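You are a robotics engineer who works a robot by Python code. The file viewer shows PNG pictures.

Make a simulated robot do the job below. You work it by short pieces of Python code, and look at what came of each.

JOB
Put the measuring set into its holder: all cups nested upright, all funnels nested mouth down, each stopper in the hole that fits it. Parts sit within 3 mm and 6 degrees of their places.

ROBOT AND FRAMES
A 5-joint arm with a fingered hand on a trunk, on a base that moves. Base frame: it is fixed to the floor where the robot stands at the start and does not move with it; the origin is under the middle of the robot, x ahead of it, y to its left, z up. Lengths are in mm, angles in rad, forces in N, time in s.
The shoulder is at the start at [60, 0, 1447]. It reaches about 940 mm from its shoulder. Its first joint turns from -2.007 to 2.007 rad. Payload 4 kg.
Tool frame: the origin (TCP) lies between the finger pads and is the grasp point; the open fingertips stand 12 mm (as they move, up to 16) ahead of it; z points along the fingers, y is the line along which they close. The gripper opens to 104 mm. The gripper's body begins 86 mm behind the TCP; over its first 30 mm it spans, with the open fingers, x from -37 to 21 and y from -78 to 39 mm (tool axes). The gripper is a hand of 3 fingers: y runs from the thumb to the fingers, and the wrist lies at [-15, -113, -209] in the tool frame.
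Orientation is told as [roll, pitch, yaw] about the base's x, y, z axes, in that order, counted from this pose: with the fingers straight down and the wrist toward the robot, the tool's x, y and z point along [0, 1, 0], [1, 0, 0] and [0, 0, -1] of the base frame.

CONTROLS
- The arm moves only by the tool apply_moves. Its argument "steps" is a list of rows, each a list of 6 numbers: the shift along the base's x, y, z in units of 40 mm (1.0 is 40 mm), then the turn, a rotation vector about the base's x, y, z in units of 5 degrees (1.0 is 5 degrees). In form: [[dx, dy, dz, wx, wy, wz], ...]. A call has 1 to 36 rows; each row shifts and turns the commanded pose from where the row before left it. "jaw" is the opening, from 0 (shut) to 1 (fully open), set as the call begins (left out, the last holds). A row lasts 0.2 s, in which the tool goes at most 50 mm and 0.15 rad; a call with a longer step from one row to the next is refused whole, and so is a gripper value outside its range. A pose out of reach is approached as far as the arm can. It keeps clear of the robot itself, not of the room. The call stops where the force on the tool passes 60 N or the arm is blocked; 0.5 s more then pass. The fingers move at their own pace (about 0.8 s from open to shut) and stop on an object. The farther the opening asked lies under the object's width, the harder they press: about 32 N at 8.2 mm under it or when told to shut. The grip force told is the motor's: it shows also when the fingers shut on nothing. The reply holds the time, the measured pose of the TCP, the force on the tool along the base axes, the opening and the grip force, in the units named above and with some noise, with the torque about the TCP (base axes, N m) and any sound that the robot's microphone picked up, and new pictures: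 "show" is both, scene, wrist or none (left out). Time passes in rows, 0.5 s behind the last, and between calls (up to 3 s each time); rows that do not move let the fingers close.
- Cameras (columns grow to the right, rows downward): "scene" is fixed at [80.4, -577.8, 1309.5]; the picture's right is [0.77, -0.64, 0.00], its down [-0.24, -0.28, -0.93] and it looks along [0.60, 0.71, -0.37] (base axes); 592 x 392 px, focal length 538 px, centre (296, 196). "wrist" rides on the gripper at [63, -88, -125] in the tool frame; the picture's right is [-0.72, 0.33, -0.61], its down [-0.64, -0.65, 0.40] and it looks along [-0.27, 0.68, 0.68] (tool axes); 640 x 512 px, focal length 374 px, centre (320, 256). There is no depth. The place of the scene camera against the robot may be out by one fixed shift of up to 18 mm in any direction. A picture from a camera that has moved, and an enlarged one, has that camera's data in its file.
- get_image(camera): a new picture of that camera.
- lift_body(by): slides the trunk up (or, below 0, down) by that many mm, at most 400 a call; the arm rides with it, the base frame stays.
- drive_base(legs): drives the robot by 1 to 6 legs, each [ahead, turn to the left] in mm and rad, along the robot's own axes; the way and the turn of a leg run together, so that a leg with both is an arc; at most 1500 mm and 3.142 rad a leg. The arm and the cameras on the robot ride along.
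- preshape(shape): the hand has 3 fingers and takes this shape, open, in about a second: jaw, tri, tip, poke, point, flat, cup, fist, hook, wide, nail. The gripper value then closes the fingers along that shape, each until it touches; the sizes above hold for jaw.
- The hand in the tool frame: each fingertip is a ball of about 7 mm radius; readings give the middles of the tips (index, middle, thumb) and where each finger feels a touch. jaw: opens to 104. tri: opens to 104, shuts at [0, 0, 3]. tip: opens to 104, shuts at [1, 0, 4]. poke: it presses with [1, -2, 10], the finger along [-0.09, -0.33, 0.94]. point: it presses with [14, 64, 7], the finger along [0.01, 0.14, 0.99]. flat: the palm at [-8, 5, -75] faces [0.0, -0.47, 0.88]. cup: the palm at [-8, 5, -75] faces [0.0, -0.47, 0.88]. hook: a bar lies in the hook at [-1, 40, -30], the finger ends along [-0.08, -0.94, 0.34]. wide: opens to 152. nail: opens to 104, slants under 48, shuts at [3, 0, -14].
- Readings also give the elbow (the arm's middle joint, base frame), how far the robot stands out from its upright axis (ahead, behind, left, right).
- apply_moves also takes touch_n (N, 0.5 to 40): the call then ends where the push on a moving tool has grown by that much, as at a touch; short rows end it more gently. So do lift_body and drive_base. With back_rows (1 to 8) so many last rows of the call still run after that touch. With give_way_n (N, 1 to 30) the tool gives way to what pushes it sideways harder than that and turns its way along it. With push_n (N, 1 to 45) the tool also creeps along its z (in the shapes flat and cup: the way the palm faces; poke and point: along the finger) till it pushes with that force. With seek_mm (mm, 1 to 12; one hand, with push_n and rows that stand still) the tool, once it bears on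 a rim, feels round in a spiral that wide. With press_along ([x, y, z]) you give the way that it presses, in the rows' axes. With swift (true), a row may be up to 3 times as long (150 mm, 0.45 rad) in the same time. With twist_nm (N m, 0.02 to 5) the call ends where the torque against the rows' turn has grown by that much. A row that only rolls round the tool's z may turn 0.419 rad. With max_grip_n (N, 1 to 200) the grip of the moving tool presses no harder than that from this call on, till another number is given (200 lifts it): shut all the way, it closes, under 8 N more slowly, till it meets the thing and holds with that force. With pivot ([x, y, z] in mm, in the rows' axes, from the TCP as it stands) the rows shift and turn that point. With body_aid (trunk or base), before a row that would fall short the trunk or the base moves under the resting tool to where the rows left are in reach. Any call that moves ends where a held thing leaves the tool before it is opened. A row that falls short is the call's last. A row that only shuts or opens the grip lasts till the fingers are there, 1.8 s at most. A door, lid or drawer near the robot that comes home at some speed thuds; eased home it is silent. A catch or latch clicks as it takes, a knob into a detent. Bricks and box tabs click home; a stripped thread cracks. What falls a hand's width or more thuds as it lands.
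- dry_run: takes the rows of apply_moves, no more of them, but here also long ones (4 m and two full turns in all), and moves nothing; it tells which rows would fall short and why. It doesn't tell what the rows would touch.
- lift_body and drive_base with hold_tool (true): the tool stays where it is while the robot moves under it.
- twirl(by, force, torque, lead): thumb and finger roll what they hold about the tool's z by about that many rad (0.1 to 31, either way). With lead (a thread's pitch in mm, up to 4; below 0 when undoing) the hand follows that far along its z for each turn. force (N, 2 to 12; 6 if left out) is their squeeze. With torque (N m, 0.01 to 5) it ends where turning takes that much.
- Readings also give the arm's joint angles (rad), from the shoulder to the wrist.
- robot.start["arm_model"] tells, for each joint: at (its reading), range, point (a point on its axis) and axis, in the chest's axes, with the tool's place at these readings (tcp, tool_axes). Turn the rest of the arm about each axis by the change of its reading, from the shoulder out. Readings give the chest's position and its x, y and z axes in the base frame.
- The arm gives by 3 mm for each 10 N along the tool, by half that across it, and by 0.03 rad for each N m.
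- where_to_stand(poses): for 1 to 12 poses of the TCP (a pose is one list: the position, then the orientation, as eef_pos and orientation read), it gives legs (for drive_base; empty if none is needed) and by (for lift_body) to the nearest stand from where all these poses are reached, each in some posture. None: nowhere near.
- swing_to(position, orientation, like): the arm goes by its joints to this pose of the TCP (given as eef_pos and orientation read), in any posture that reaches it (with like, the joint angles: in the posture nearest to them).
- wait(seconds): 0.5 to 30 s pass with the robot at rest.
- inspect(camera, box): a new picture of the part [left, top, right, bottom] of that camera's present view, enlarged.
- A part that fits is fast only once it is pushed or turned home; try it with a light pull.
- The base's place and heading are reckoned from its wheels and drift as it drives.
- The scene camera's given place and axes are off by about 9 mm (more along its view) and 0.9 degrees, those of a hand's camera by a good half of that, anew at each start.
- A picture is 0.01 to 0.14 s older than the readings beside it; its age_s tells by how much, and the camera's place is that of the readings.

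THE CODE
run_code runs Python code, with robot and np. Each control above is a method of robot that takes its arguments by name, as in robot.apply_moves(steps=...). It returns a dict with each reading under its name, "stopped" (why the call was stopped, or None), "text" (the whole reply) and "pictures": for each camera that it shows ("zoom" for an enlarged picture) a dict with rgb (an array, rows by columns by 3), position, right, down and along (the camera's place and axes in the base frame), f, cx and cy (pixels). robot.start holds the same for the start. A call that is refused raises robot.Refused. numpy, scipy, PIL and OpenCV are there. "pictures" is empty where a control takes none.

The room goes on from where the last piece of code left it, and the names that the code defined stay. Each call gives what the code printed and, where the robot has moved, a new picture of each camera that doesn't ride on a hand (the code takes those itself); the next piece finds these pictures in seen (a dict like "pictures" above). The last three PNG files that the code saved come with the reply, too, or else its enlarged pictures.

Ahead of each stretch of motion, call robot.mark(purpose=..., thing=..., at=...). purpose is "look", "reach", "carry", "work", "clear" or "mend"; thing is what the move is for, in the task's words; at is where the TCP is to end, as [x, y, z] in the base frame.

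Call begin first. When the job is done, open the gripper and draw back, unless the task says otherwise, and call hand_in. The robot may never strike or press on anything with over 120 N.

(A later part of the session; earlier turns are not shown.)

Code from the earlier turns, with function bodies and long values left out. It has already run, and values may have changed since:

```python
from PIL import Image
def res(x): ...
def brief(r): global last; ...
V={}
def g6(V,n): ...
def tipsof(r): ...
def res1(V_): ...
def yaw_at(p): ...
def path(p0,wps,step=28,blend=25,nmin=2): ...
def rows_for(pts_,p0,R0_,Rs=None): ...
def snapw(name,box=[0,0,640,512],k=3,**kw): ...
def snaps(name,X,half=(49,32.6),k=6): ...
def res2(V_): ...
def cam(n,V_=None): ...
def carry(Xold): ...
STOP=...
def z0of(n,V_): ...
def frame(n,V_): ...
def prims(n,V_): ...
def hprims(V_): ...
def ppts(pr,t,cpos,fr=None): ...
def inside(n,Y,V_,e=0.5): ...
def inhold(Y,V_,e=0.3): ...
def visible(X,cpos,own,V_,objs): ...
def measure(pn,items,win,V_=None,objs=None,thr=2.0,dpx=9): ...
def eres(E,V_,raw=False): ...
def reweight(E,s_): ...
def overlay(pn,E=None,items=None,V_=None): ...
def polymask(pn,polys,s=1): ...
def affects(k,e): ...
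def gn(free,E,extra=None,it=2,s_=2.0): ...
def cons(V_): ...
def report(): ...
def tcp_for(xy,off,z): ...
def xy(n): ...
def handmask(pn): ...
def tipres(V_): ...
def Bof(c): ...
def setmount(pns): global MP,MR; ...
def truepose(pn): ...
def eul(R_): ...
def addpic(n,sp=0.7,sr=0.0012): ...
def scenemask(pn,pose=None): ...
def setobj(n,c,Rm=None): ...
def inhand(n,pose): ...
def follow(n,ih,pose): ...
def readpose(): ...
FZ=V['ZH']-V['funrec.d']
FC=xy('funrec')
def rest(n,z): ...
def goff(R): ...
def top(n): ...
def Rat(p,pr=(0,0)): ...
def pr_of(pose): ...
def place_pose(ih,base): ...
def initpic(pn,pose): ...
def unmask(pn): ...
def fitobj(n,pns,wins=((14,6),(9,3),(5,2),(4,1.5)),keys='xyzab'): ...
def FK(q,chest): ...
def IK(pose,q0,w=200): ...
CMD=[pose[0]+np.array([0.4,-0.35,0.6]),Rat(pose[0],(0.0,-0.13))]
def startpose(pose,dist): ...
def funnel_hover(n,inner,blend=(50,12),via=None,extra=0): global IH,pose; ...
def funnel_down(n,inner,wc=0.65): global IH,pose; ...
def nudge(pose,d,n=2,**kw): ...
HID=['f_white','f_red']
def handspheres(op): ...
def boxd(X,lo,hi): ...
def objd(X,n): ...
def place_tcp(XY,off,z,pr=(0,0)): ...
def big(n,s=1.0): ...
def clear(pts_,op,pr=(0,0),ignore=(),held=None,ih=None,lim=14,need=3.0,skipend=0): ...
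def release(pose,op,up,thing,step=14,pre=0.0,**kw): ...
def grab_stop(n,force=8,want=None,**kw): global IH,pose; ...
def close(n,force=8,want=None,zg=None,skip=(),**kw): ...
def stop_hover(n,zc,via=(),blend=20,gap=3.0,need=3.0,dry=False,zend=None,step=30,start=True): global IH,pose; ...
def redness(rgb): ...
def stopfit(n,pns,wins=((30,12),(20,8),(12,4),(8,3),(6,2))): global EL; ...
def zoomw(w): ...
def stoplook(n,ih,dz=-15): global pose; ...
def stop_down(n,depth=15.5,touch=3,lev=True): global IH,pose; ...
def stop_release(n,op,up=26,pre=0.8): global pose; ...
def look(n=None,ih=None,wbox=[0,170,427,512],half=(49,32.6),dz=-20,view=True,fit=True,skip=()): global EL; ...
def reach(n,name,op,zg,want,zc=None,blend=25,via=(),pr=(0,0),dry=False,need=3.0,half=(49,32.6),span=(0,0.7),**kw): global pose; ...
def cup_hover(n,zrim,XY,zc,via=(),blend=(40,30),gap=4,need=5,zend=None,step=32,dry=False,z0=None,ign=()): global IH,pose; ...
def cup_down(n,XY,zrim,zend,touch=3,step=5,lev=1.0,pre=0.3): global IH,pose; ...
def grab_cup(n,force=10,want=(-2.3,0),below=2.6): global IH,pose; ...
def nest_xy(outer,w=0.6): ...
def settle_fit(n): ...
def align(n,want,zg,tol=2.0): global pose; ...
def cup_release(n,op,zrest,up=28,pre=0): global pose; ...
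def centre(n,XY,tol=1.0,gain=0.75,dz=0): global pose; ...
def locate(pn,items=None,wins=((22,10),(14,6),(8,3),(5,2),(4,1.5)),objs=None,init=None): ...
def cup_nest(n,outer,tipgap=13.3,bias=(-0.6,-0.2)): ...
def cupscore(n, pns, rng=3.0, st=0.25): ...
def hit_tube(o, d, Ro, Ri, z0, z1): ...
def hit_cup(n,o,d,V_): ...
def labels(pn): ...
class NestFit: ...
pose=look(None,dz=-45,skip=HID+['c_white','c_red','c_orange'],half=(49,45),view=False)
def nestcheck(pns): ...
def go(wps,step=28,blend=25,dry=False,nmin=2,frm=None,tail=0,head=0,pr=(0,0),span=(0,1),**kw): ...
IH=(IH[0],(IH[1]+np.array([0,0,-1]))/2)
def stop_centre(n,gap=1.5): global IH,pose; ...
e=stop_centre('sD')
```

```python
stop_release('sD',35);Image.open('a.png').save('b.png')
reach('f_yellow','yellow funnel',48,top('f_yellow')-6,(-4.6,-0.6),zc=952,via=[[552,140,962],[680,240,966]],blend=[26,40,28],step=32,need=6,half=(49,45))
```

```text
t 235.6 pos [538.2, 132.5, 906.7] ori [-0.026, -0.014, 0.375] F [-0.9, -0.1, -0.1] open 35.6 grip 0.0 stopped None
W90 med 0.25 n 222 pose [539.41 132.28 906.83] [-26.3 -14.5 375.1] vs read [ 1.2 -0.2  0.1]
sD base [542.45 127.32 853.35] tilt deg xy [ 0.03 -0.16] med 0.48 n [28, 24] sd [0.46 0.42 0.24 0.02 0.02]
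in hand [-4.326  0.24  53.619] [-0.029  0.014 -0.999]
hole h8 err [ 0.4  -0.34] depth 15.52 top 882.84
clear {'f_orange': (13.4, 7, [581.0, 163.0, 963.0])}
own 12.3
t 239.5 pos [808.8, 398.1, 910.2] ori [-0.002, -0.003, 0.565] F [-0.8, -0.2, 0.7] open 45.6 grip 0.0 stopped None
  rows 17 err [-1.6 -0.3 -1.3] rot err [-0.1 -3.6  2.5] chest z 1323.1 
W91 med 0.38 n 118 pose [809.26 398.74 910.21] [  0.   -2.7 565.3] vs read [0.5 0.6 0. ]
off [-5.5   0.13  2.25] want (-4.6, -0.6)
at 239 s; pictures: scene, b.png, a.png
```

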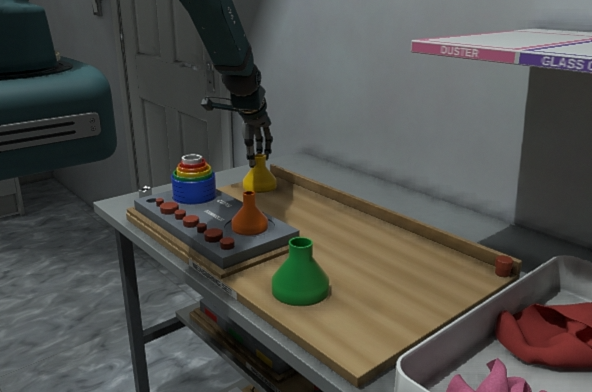

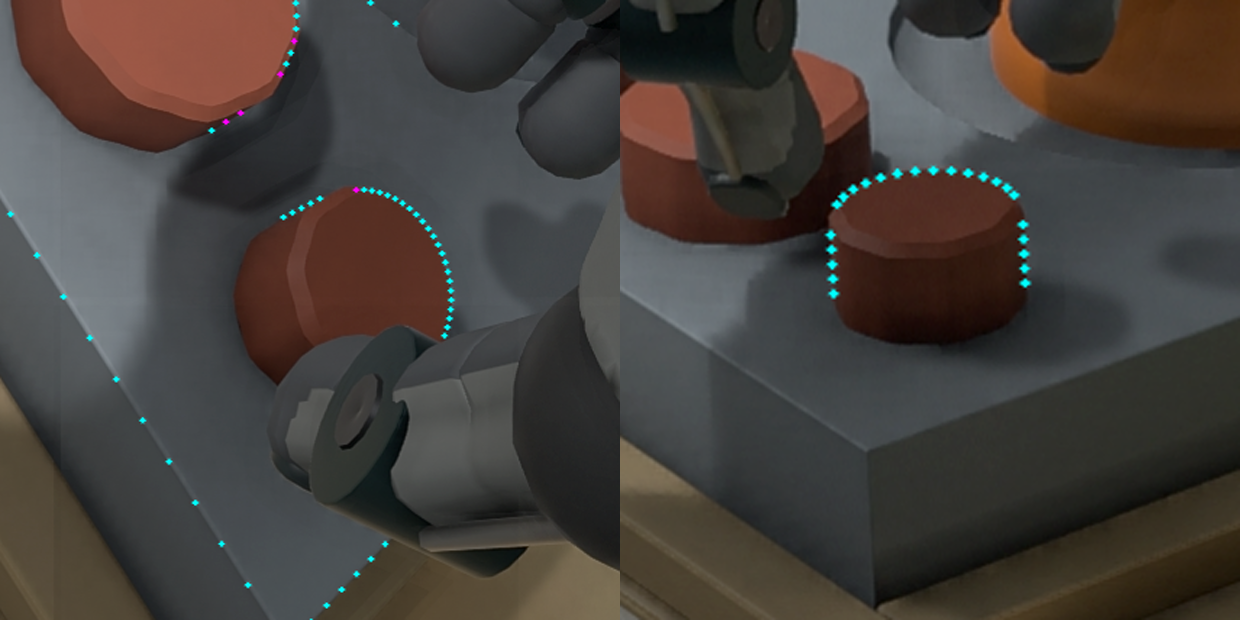

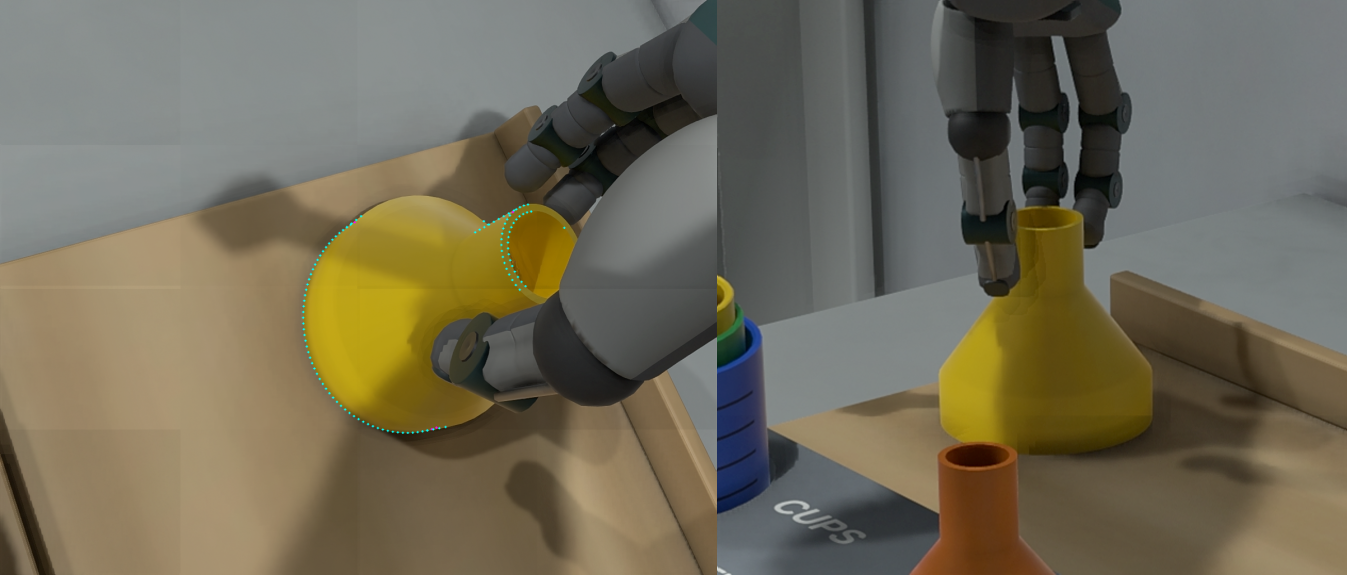

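```python
pose,IH=close('f_yellow',10,want=(-5.0,-0.4),half=(49,45));Image.open('a.png').save('b.png')
assert last['finger_force']>3 and IH[1][2]<-0.995
def funnel_hover(n,inner,blend=(50,12),via=None,extra=0,step=30):
    global IH,pose
    zb=top(inner)-V[n+'.hc']+6
    t,pr=place_pose(IH,[*((xy(inner)+FC)/2),zb]);p=pose[0];zc=top(inner)+IH[0][2]+10+extra
    wps=[[p[0],p[1],zc]]+([] if via is None else [[*via,zc]])+[[t[0],t[1],zc],t]
    pp=np.vstack([p,path(p,wps,step,list(blend))]);clear(pp,2*V[n+'.r'],held=n,ih=IH,ignore=[inner],need=5)
    robot.mark(purpose='carry',thing=n[2:]+' funnel',at=(t-[0,0,zb-FZ]).round(0).tolist())
    r=go(wps,blend=list(blend),frm=pose,pr=pr,span=(0.1,0.8),step=step);print(r.get('touch'))
    pose=look(n,IH,dz=-38,skip=HID+[inner],half=(49,45));print('inner',xy(inner),'centre',FC)
IH=(IH[0],(IH[1]+np.array([-0.025,0.005,-1]))/2)
funnel_hover('f_yellow','f_orange',blend=(50,12))
```

```text
t 241.0 pos [808.6, 397.8, 910.1] ori [-0.002, -0.003, 0.565] F [-0.2, 1.0, 0.9] open 20.8 grip 6.5 stopped None
[[5.5, 14.8, 3.7], [-11.7, 18.4, 3.9], [0.0, -21.3, 2.6]] touch [[2.2, 10.7, 4.1], [-9.3, 12.7, 4.3], [-2.3, -14.6, 3.4]]
W92 med 0 n 0 pose [808.6 397.8 910.1] [ -2.  -3. 565.] vs read [-0.  0.  0.]
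f_yellow base [810.01 390.18 839.47] tilt deg xy [1.58 1.72] med 0.72 n [125, 114] sd [0.09 0.08 0.12 0.   0.  ]
in hand [-7.047 -3.105 70.634] [ 0.009  0.042 -0.999]
clear {}
t 244.8 pos [623.6, 179.8, 959.2] ori [-0.014, -0.023, 0.393] F [-0.4, 0.6, -1.0] open 20.2 grip 9.6 stopped None
  rows 17 err [ 1.2 -1.4 -1.4] rot err [-5.6 -1.6  4.2] chest z 1323.1 
[[3.0, 8.4, 3.3], [-10.1, 12.5, 4.0], [-2.1, -15.0, 2.9]]
W93 med 0.59 n 197 pose [623.89 180.47 959.79] [-12.5 -24.  392.1] vs read [0.3 0.7 0.6]
f_yellow base [624.69 175.33 888.62] tilt deg xy [ 0.78 -2.65] med 0.57 n [153, 162] sd [0.08 0.07 0.07 0.   0.  ]
in hand [-4.164 -2.931 71.179] [-0.06   0.019 -0.998]
inner [624.005 173.487] centre [623.875 173.78 ]
at 245 s; pictures: scene, b.png, a.png
```

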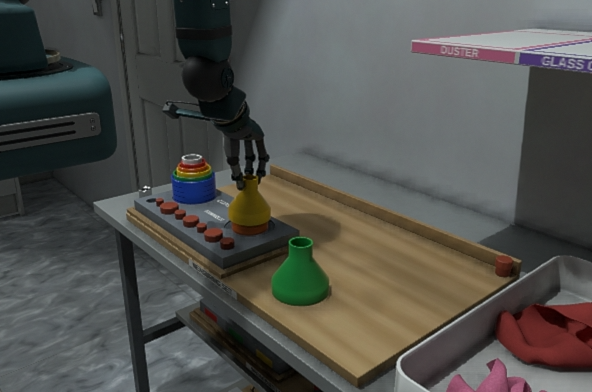

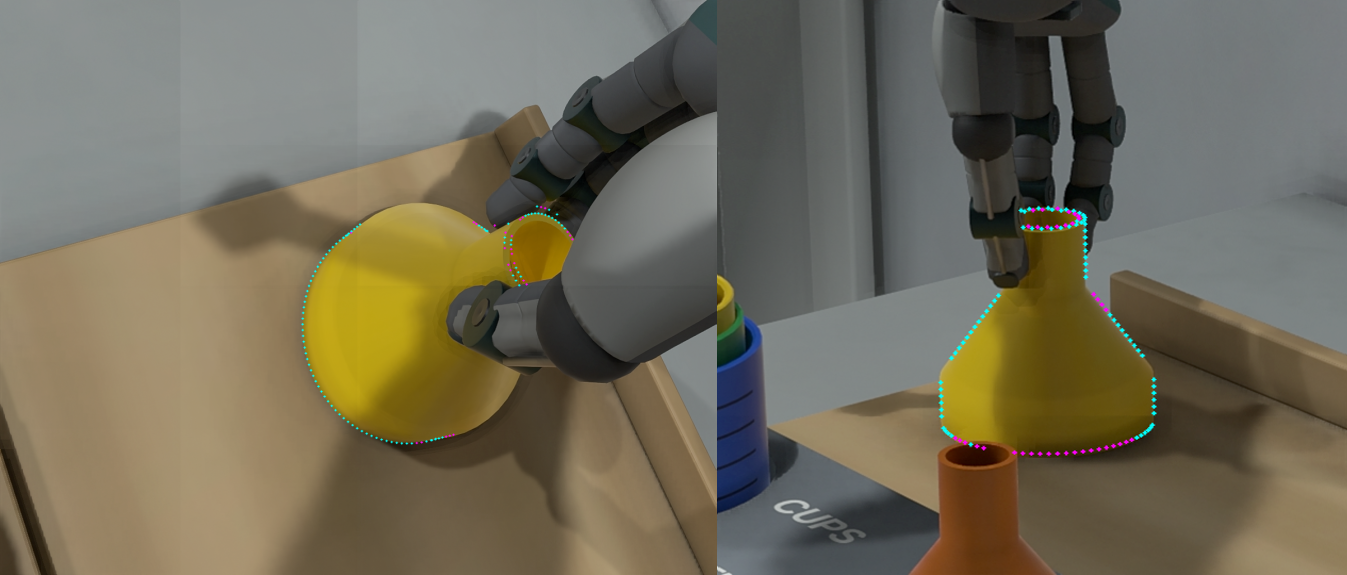

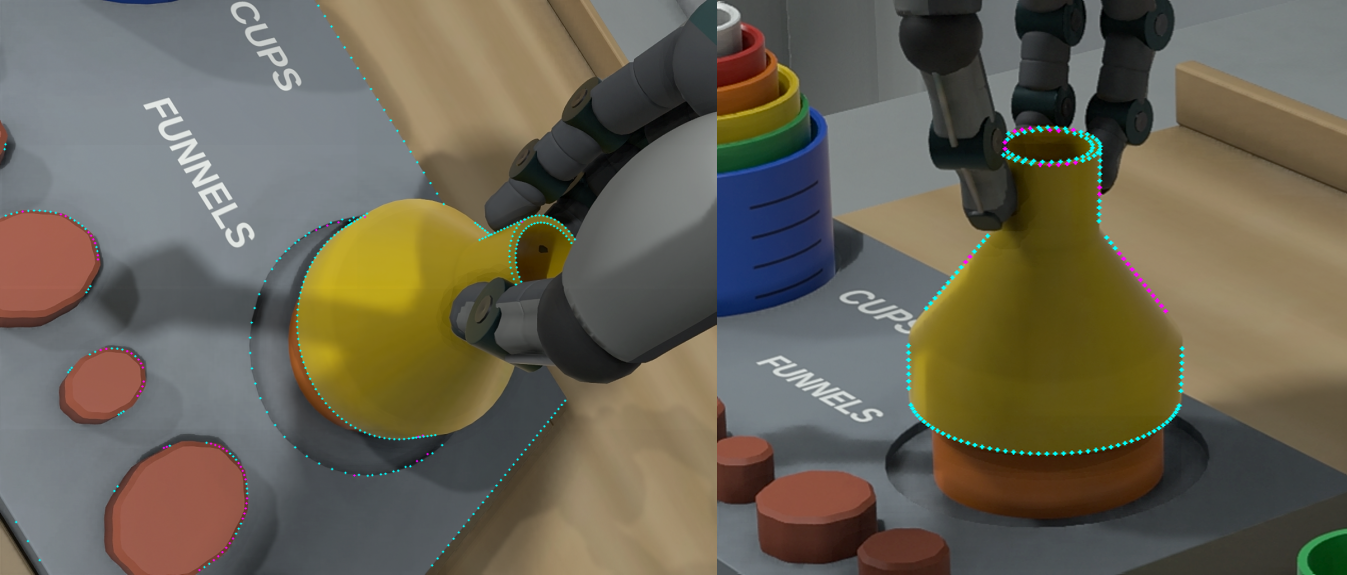

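```python
def funnel_level(n,inner,dz=-1.5):
    global IH,pose
    IH=inhand(n,pose);z=frame(n,V)[0][2]+dz;XY=(xy(inner)+FC)/2;t,pr=place_pose(IH,[*XY,z]);CMD[0]=CMD[0]+0.3*(pose[0]-CMD[0])
    go([t],step=100,nmin=2,frm=pose,pr=pr);pose=look(n,IH,dz=-38,skip=HID+[inner],half=(49,45));e=xy(n)-XY;print('err',e.round(2));return e
def funnel_down(n,inner,wc=0.65,bias=(0,0)):
    global IH,pose
    IH=inhand(n,pose);c,Rm=frame(n,V);XY=xy(inner)*(1-wc)+FC*wc+bias
    if np.hypot(*Rm[:2,2])>np.radians(0.8): t,pr=place_pose(IH,[*XY,FZ+0.1])
    else: pr=None;t=pose[0]+np.r_[XY-c[:2],FZ+0.1-c[2]]
    go([[t[0],t[1],pose[0][2]-2],t],step=4,blend=1.5,frm=pose,pr=pr,span=(0,0.3),touch_n=3)
    pose=look(n,IH,dz=-34,skip=HID+[inner],half=(49,45));print('err',(xy(n)-FC).round(2),'z',round(frame(n,V)[0][2]-FZ,2))
e=funnel_level('f_yellow','f_orange');Image.open('a.png').save('b.png')
if np.linalg.norm(e)<1.8: funnel_down('f_yellow','f_orange')
```

```text
t 245.5 pos [621.4, 181.5, 958.5] ori [-0.056, -0.021, 0.46] F [-0.1, -0.2, 0.3] open 20.1 grip 10.8 stopped None
  rows 2 err [-0.2 -0.4  0.5] rot err [ 5.   0.1 -5. ] chest z 1323.0 
W94 med 0.49 n 219 pose [621.32 182.25 957.53] [-55.6 -19.8 460.1] vs read [-0.1  0.7 -1. ]
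f_yellow base [624.03 173.35 886.79] tilt deg xy [-0.36  0.77] med 0.52 n [153, 156] sd [0.08 0.07 0.07 0.   0.  ]
in hand [-5.227 -2.926 71.095] [-0.041  0.02  -0.999]
err [ 0.09 -0.28]
t 247.4 pos [622.9, 181.3, 936.3] ori [-0.041, -0.024, 0.437] F [0.1, 0.1, 1.1] open 20.1 grip 10.3 stopped None
  rows 8 err [ 1.  -0.4 -0. ] rot err [ 1.4 -3.6  0.8] chest z 1323.1 
W95 med 0.66 n 227 pose [622.63 180.94 936.48] [-41.9 -24.5 438.1] vs read [-0.3 -0.4  0.2]
f_yellow base [625.07 172.92 865.7 ] tilt deg xy [-0.31  0.02] med 0.45 n [153, 156] sd [0.07 0.07 0.07 0.   0.  ]
in hand [-5.323 -2.921 71.009] [-0.039  0.02  -0.999]
err [ 1.2  -0.86] z 0.35
at 247 s; pictures: scene, b.png, a.png
```

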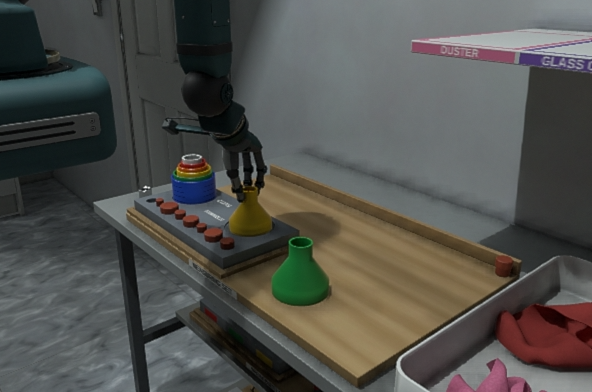

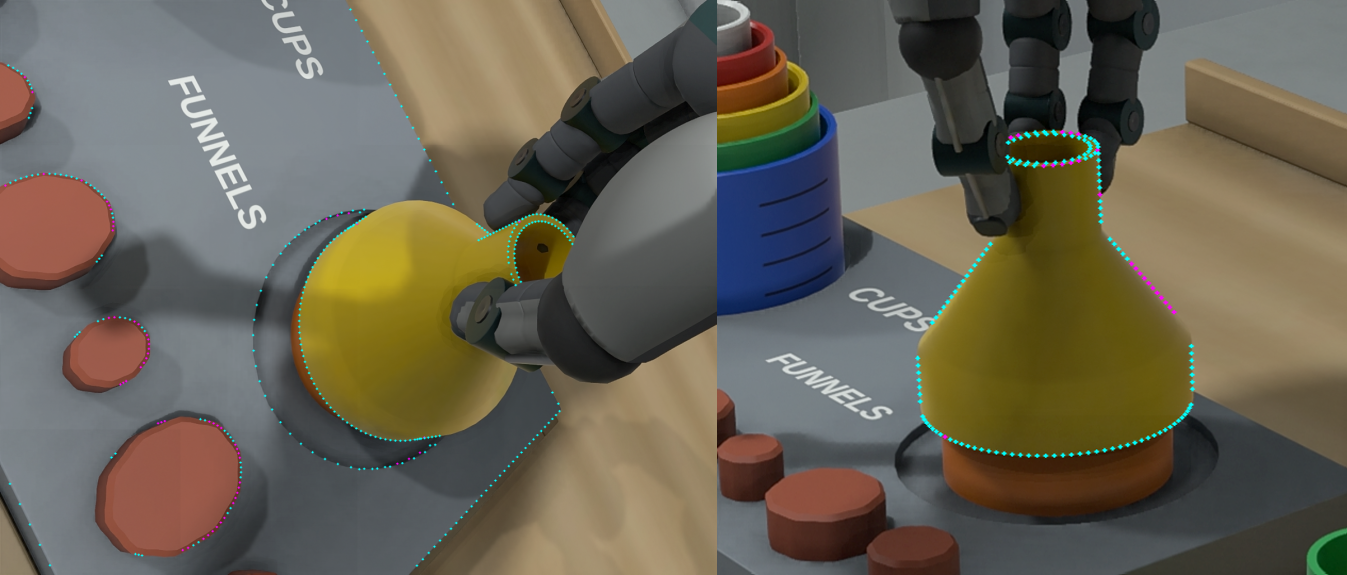

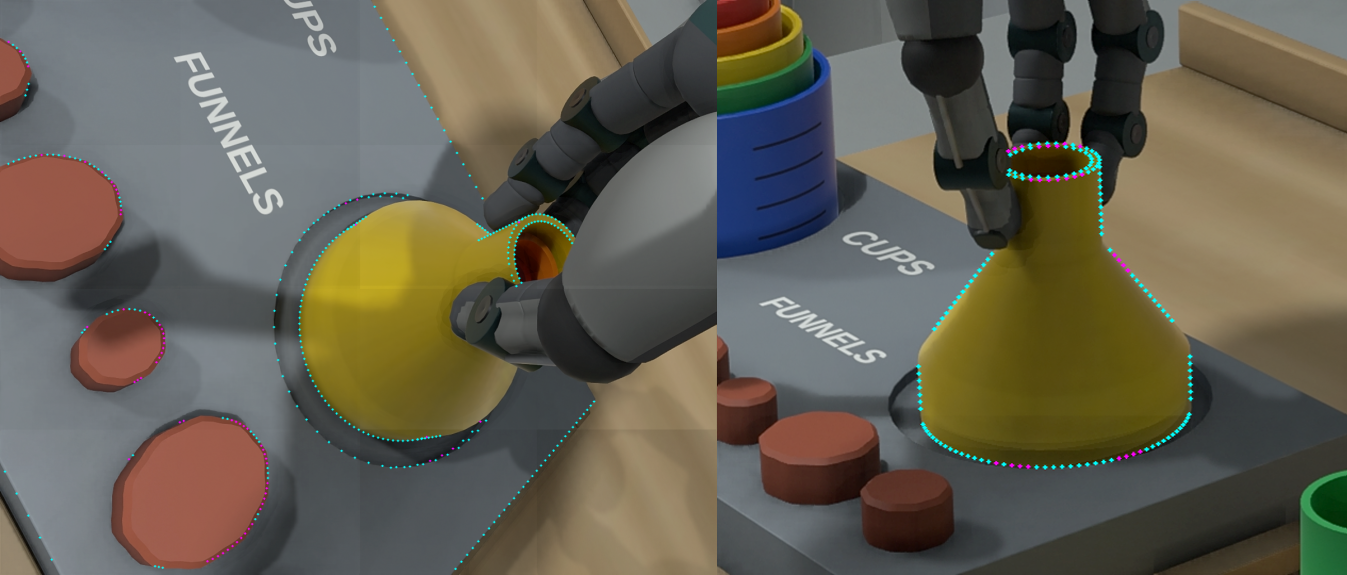

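```python
release(pose,46,30,'yellow funnel');rest('f_yellow',FZ);HID=['f_white','f_red','f_orange']
pose=look('f_yellow',dz=-48,skip=HID,half=(49,45));print('err',(xy('f_yellow')-FC).round(2));rest('f_yellow',FZ);Image.open('a.png').save('b.png')
reach('f_green','green funnel',55,top('f_green')-6,(-4.4,-0.6),zc=958,blend=22,step=30,need=5,half=(55,50))
```

```text
t 249.6 pos [621.9, 181.4, 967.3] ori [-0.041, -0.024, 0.437] F [0.4, -0.7, 0.5] open 46.4 grip 0.2 stopped None
  rows 5 err [-0.7  0.5  0.8] rot err [ 1.7 -0.9  1. ] chest z 1323.0 
W96 med 0.52 n 224 pose [621.48 180.97 966.58] [-41.7 -24.3 437.8] vs read [-0.4 -0.4 -0.7]
f_yellow base [624.13 172.85 865.36] tilt deg xy [0.17 0.12] med 0.26 n [170, 178] sd [0.08 0.08 0.07 0.   0.  ]
in hand [ -4.262  -3.505 101.43 ] [-0.041  0.028 -0.999]
err [ 0.25 -0.93]
clear {'f_yellow': (11.5, 0, [615.0, 150.0, 965.0])}
own 14.6
t 252.2 pos [580.0, -20.1, 918.5] ori [0.002, 0.003, -0.099] F [-0.1, 0.4, -0.6] open 54.3 grip 0.0 stopped None
  rows 11 err [ 0.1  0.3 -0.6] rot err [ 2.3  2.8 -0.2] chest z 1323.1 
W97 med 0.25 n 151 pose [579.91 -20.   918.79] [  2.7   3.5 -99.3] vs read [-0.1  0.1  0.3]
off [-4.8  -0.56  3.2 ] want (-4.4, -0.6)
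at 252 s; pictures: scene, b.png, a.png
```

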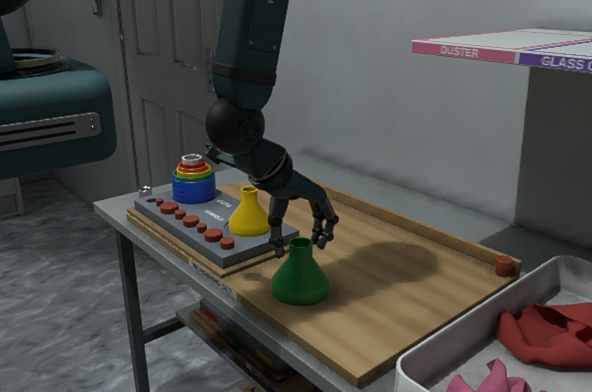

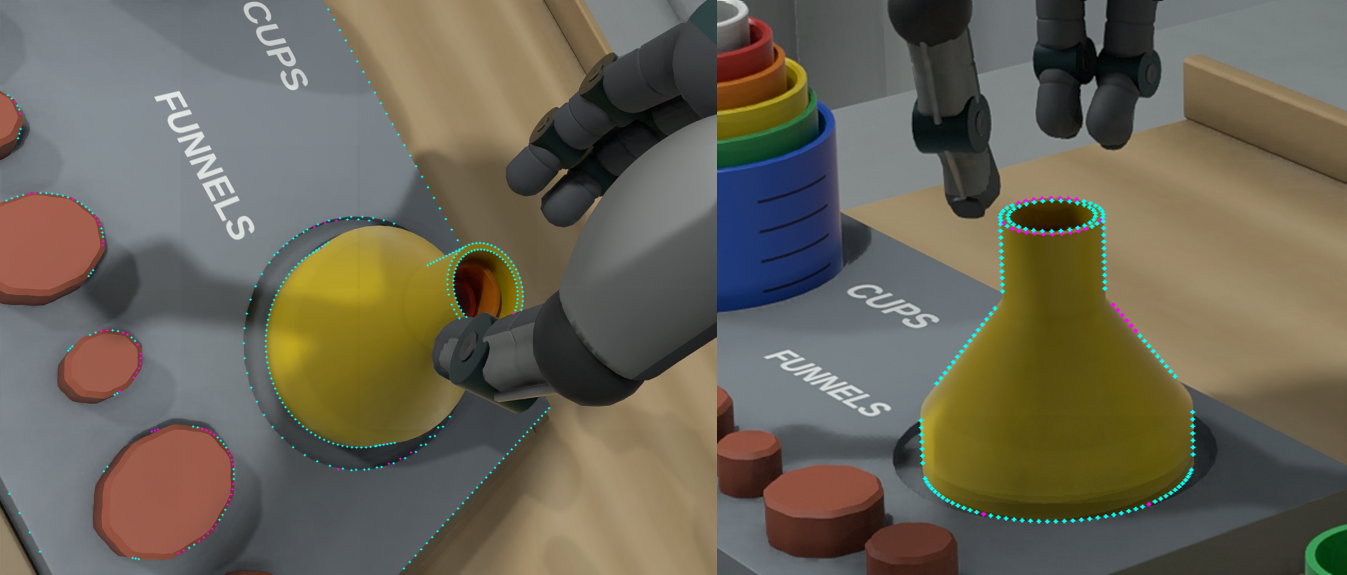

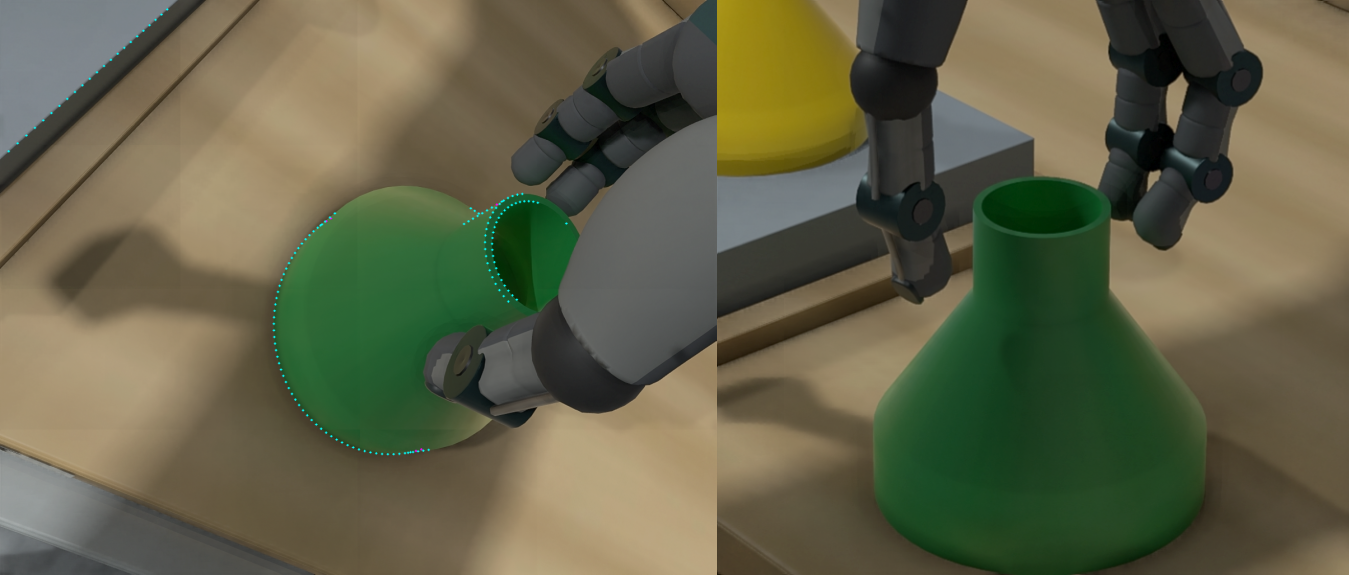

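```python
pose,IH=close('f_green',10,half=(55,50));Image.open('a.png').save('b.png')
assert last['finger_force']>3 and IH[1][2]<-0.995
IH=(IH[0],(IH[1]+np.array([-0.015,0.005,-1]))/2)
n,inner='f_green','f_yellow';zb=top(inner)-V[n+'.hc']+7
t,pr=place_pose(IH,[*((xy(inner)+FC)/2),zb]);p=pose[0];zc=top(inner)+IH[0][2]+11
wps=[[p[0],p[1],p[2]+30],[622,50,zc],[t[0],t[1],zc],t];bl=[20,40,12]
clear(np.vstack([p,path(p,wps,28,bl)]),37,held=n,ih=IH,ignore=[inner],need=5)
clear([q for q in path(p,wps,28,bl) if q[2]>zc-8 or q[1]<120],37,held=n,ih=IH,need=0)
go(wps,blend=bl,frm=pose,pr=pr,dry=True);
```

```text
t 253.7 pos [579.9, -20.1, 919.0] ori [0.001, 0.005, -0.097] F [0.3, 0.5, 0.6] open 31.9 grip 4.3 stopped None
[[6.1, 18.7, 3.3], [-11.4, 21.5, 4.0], [-0.5, -28.0, 2.7]] touch [[3.4, 12.8, 4.3], None, [-1.4, -21.5, 3.0]]
W98 med 0.01 n 24 pose [580.38 -19.81 918.66] [  1.5   4.4 -97.9] vs read [ 0.5  0.3 -0.3]
f_green base [576.16 -24.33 839.09] tilt deg xy [0.   0.06] med 0.25 n [156, 212] sd [0.06 0.07 0.05 0.   0.  ]
in hand [-5.031 -3.409 79.576] [ 0.002 -0.004 -1.   ]
clear {}
clear {'f_yellow': (11.0, 25, [624.0, 147.0, 1034.0])}
every row is in reach
fingertips at the last pose, as now bent (base frame): [[640.0, 191.0, 967.0], [649.0, 177.0, 967.0], [598.0, 168.0, 968.0]]
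at 254 s; pictures: scene, a.png, b.png
```

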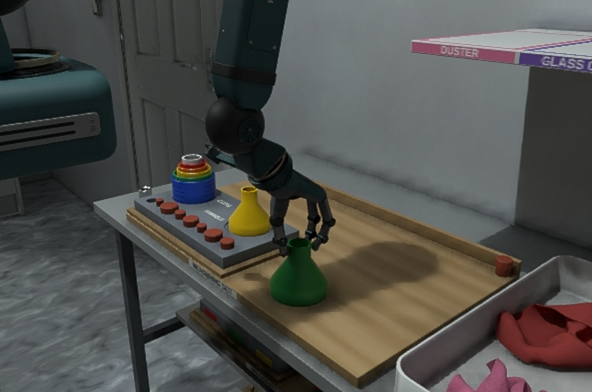

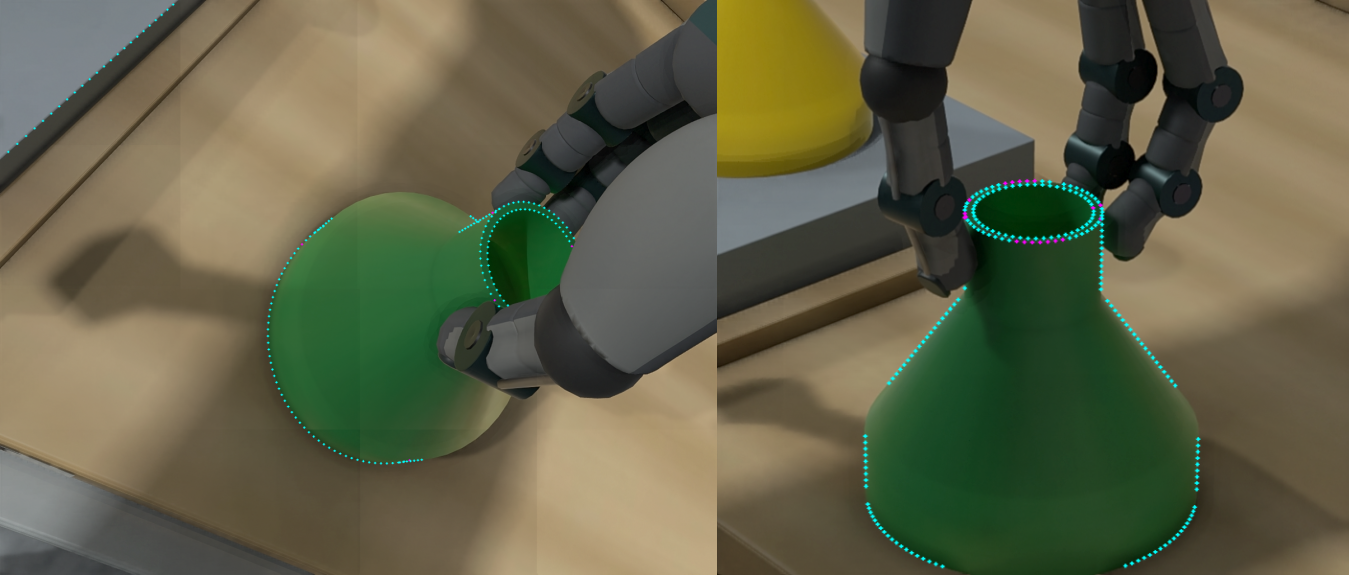

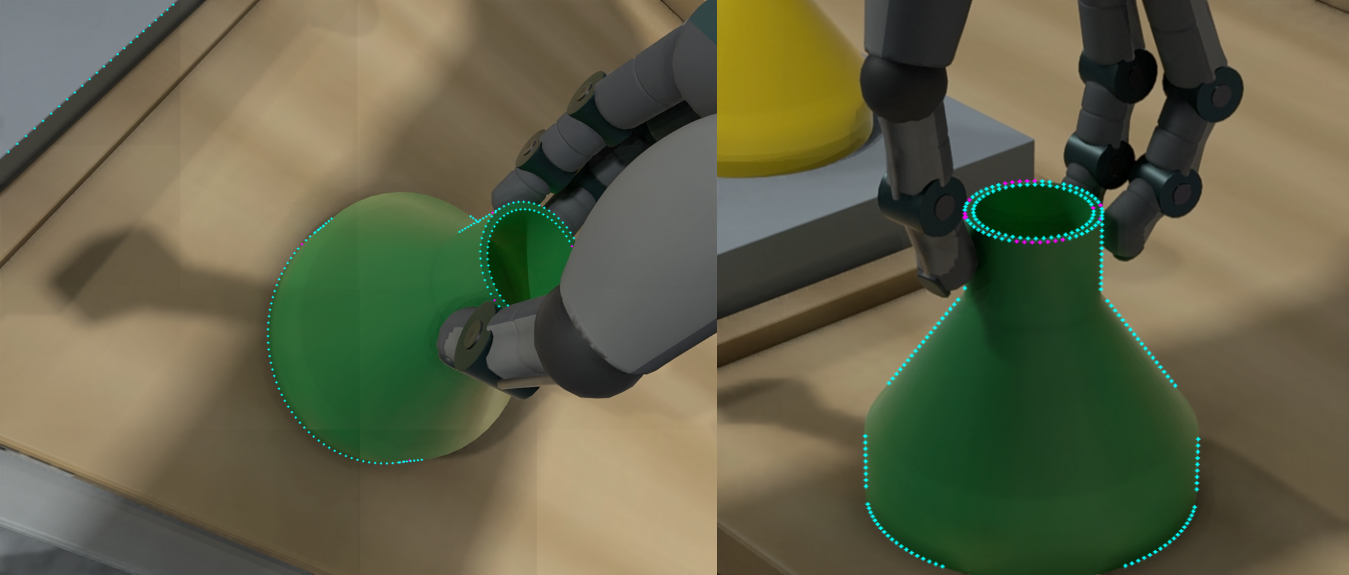

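```python
robot.mark(purpose='carry',thing='green funnel',at=(t-[0,0,zb-FZ]).round(0).tolist())
r=go(wps,blend=bl,frm=pose,pr=pr,span=(0.1,0.8));print(r.get('touch'))
pose=look(n,IH,dz=-42,skip=HID+[inner],half=(49,50));print('inner',xy(inner),'centre',FC)
```

```text
t 257.2 pos [623.5, 179.4, 970.3] ori [-0.004, 0.001, 0.382] F [-0.7, 0.9, -1.6] open 28.8 grip 7.2 stopped None
  rows 15 err [-1.6 -0.3  0. ] rot err [1.6 2.  1.1] chest z 1323.1 
[[3.6, 14.6, 3.6], [-10.9, 16.5, 3.9], [-0.5, -19.2, 3.2]]
W99 med 0.53 n 201 pose [623.57 180.03 969.72] [ -3.7  -0.4 381.3] vs read [ 0.1  0.6 -0.6]
f_green base [623.97 173.99 889.58] tilt deg xy [-0.26  0.3 ] med 0.46 n [152, 172] sd [0.07 0.08 0.07 0.   0.  ]
in hand [-5.47  -1.907 80.164] [ 0.003 -0.002 -1.   ]
inner [624.129 172.846] centre [623.875 173.78 ]
at 257 s; pictures: scene, a.png
```

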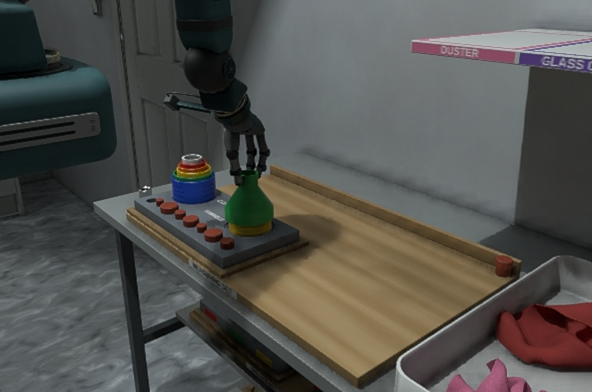

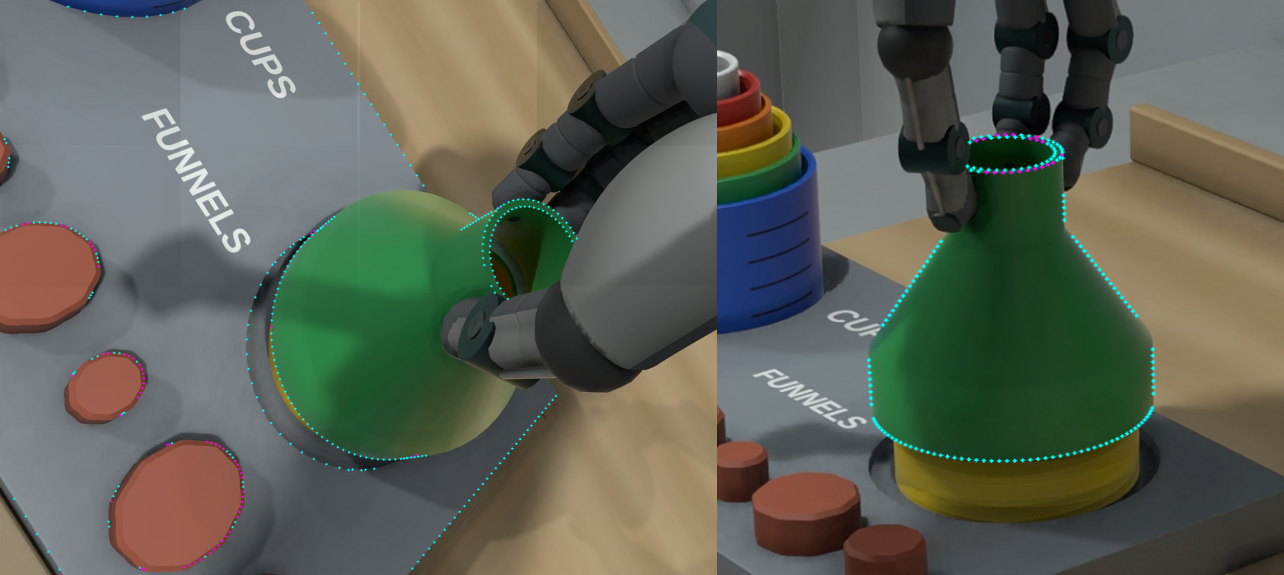

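```python
CMD[0]=CMD[0]+0.25*(pose[0]-CMD[0])
funnel_down('f_green','f_yellow')
```

```text
t 259.2 pos [623.7, 177.5, 947.4] ori [-0.006, 0.0, 0.377] F [0.4, 0.2, -0.5] open 28.5 grip 6.9 stopped None
  rows 9 err [ 0.1 -2.   1.8] rot err [-0.5  0.  -3.6] chest z 1323.1 
W100 med 0.79 n 180 pose [623.96 177.82 945.58] [ -5.7  -0.1 378.6] vs read [ 0.3  0.3 -1.8]
f_green base [624.22 171.91 865.59] tilt deg xy [-0.25  0.19] med 0.29 n [150, 124] sd [0.07 0.07 0.07 0.   0.  ]
in hand [-5.133 -1.952 80.017] [-0.001 -0.003 -1.   ]
err [ 0.34 -1.87] z 0.24
at 259 s; pictures: scene, a.png
```

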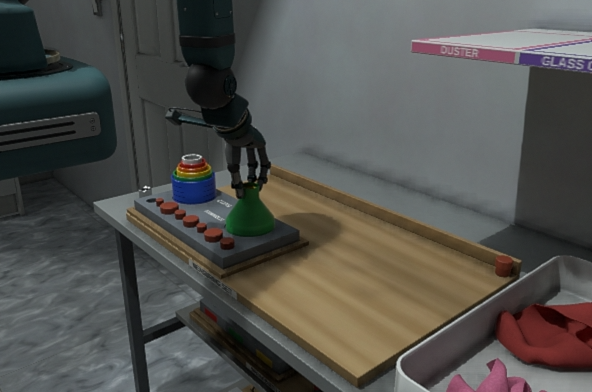

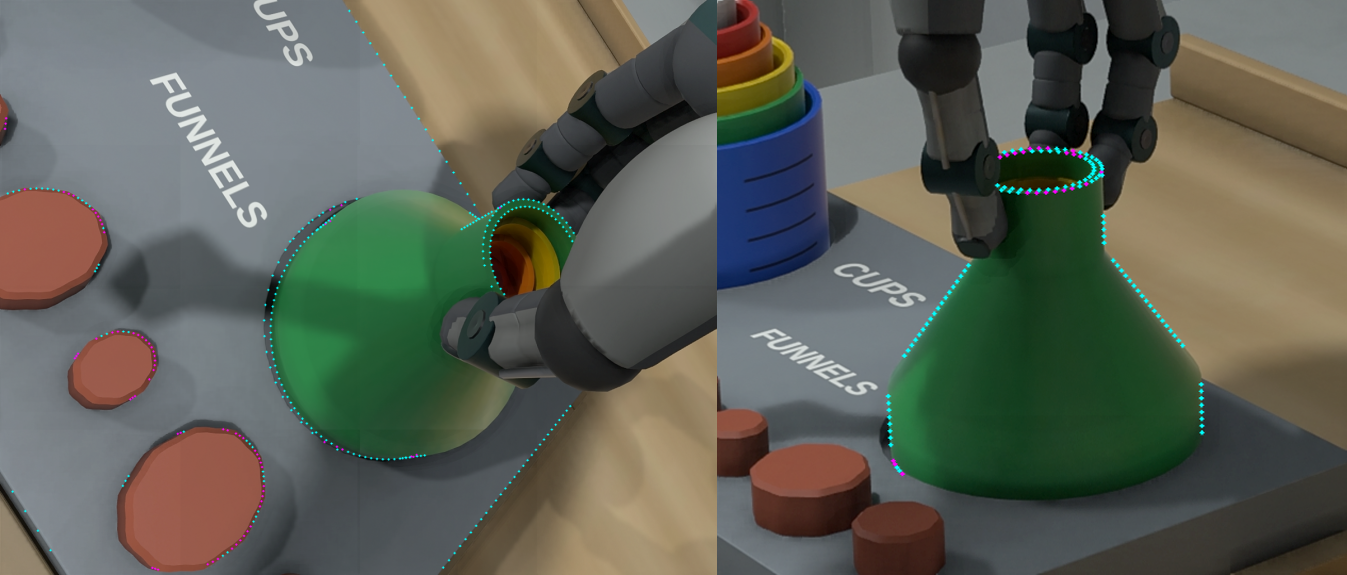

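```python
IH=inhand('f_green',pose);CMD[0]=pose[0].copy();d=np.array([-0.2,1.35,0]);nudge(pose,d,n=1);pose=(pose[0]+d,pose[1]);follow('f_green',IH,pose)
release(pose,46,30,'green funnel');rest('f_green',FZ);HID=['f_white','f_red','f_orange','f_yellow']
pose=look('f_green',dz=-52,skip=HID,half=(49,50));print('err',(xy('f_green')-FC).round(2),'z',V['f_green.z']-FZ)
```

```text
t 259.9 pos [622.9, 180.1, 945.4] ori [-0.007, 0.0, 0.38] F [-0.4, -0.6, 1.6] open 28.5 grip 7.0 stopped None
  rows 1 err [-0.9  0.9 -0.2] rot err [-0.1  0.  -1.7] chest z 1323.1 
t 262.1 pos [621.8, 180.5, 975.9] ori [-0.005, 0.0, 0.38] F [-0.2, -0.3, -0.7] open 44.1 grip 0.1 stopped None
  rows 5 err [-2.   1.3  0.3] rot err [ 0.9  0.4 -0.4] chest z 1323.0 
W101 med 0.65 n 208 pose [622.84 179.75 975.34] [ -4.7  -0.3 380.3] vs read [ 1.  -0.8 -0.6]
f_green base [624.62 173.27 865.25] tilt deg xy [0.14 0.12] med 0.35 n [162, 163] sd [0.08 0.08 0.07 0.   0.  ]
in hand [ -6.162  -0.781 110.12 ] [-0.004  0.003 -1.   ]
err [ 0.75 -0.51] z -0.10345720950215309
at 262 s; pictures: scene, a.png
```

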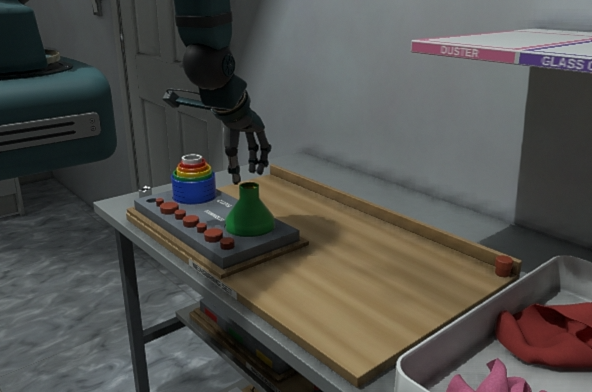

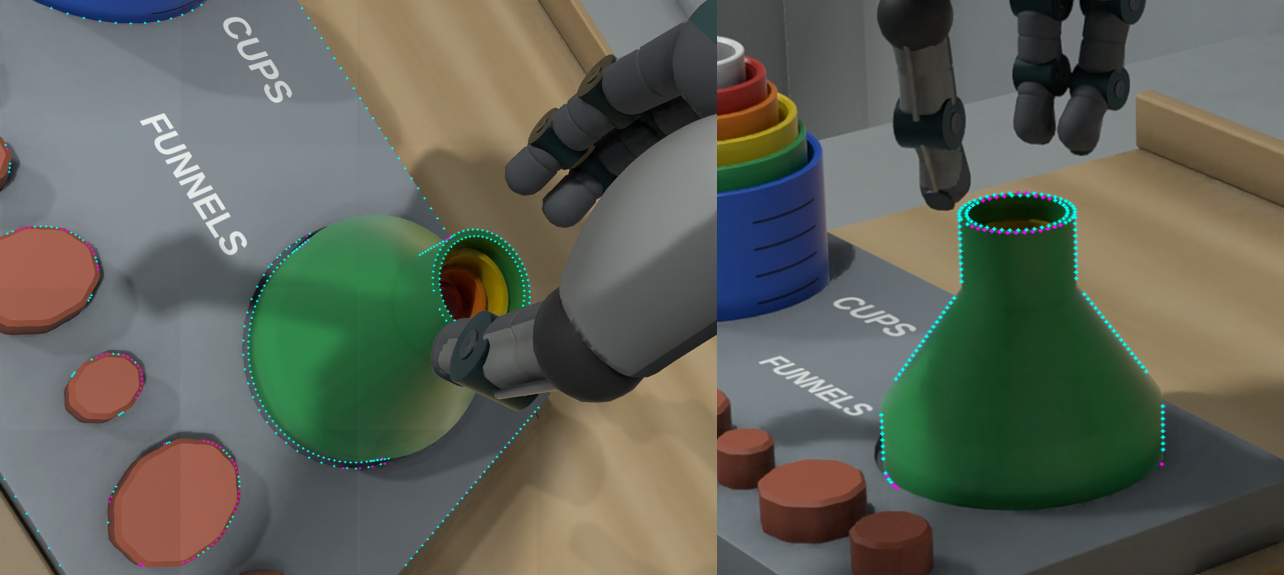

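```python
print(last['text'])
print({k:round(float(v),2) for k,v in V.items() if k.startswith('sG') or k.startswith('h1') or k.startswith('sH') or k.startswith('sD')})
print(pose, CMD)
s=robot.get_image(camera='scene')['pictures']['scene']
Image.fromarray(s['rgb']).resize((1184,784),Image.LANCZOS).save('a.png')
```

```text
t: 262.1
eef_pos: [621.8, 180.5, 975.9]
orientation: [-0.005, 0.0, 0.38]
contact_force: [-0.2, -0.3, -0.7]
ft_torque: [-0.03, -0.06, -0.02]
opening: 44.1
finger_force: 0.1
shape: jaw
fingertips: [[6.0, 29.8, 4.0], [-11.1, 29.8, 3.7], [-0.5, -31.1, 2.1]]
joint angles: [-0.375, 0.794, 0.0, 2.258, 0.0, -0.557, -0.007]
elbow: [456.0, 99.5, 1539.3]
joints allow a turn about the tool's z of: [0.0, 0.0]
trunk travel left (down, up): [-837.0, 153.0]
robot x, y, heading: [148.6, -0.4, -0.002]
stands out: [542.0, 286.0, 326.0, 326.0]
chest position: [148.8, 2.0, 1323.0]
chest axes: [[1.0, 0.0005, -0.0001], [-0.0005, 1.0, -0.0002], [0.0001, 0.0002, 1.0]]
{'sH.x': 541.44, 'sH.y': 373.48, 'sH.R': 7.78, 'sH.r': 5.93, 'sH.H': 29.49, 'sH.hs': 16.0, 'sD.x': 542.45, 'sD.y': 127.32, 'sD.R': 12.24, 'sD.r': 10.38, 'sD.H': 29.49, 'sD.hs': 16.0, 'sG.x': 874.96, 'sG.y': -205.54, 'sG.R': 13.77, 'sG.r': 11.97, 'sG.H': 29.48, 'sG.hs': 16.0, 'h1.x': 541.72, 'h1.y': 409.65, 'h1.R': 12.54, 'sH.z': 853.39, 'sH.a': -0.0, 'sH.b': -0.0, 'sD.z': 853.35, 'sD.a': 0.0, 'sD.b': 0.0}
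(array([622.844, 179.748, 975.34 ]), array([[-0.371,  0.929,  0.002],
       [ 0.929,  0.371, -0.004],
       [-0.005,  0.   , -1.   ]])) [array([623.756, 179.169, 975.581]), array([[-0.37 ,  0.929,  0.002],
       [ 0.929,  0.37 , -0.005],
       [-0.005,  0.   , -1.   ]])]
at 262 s; pictures: a.png
```

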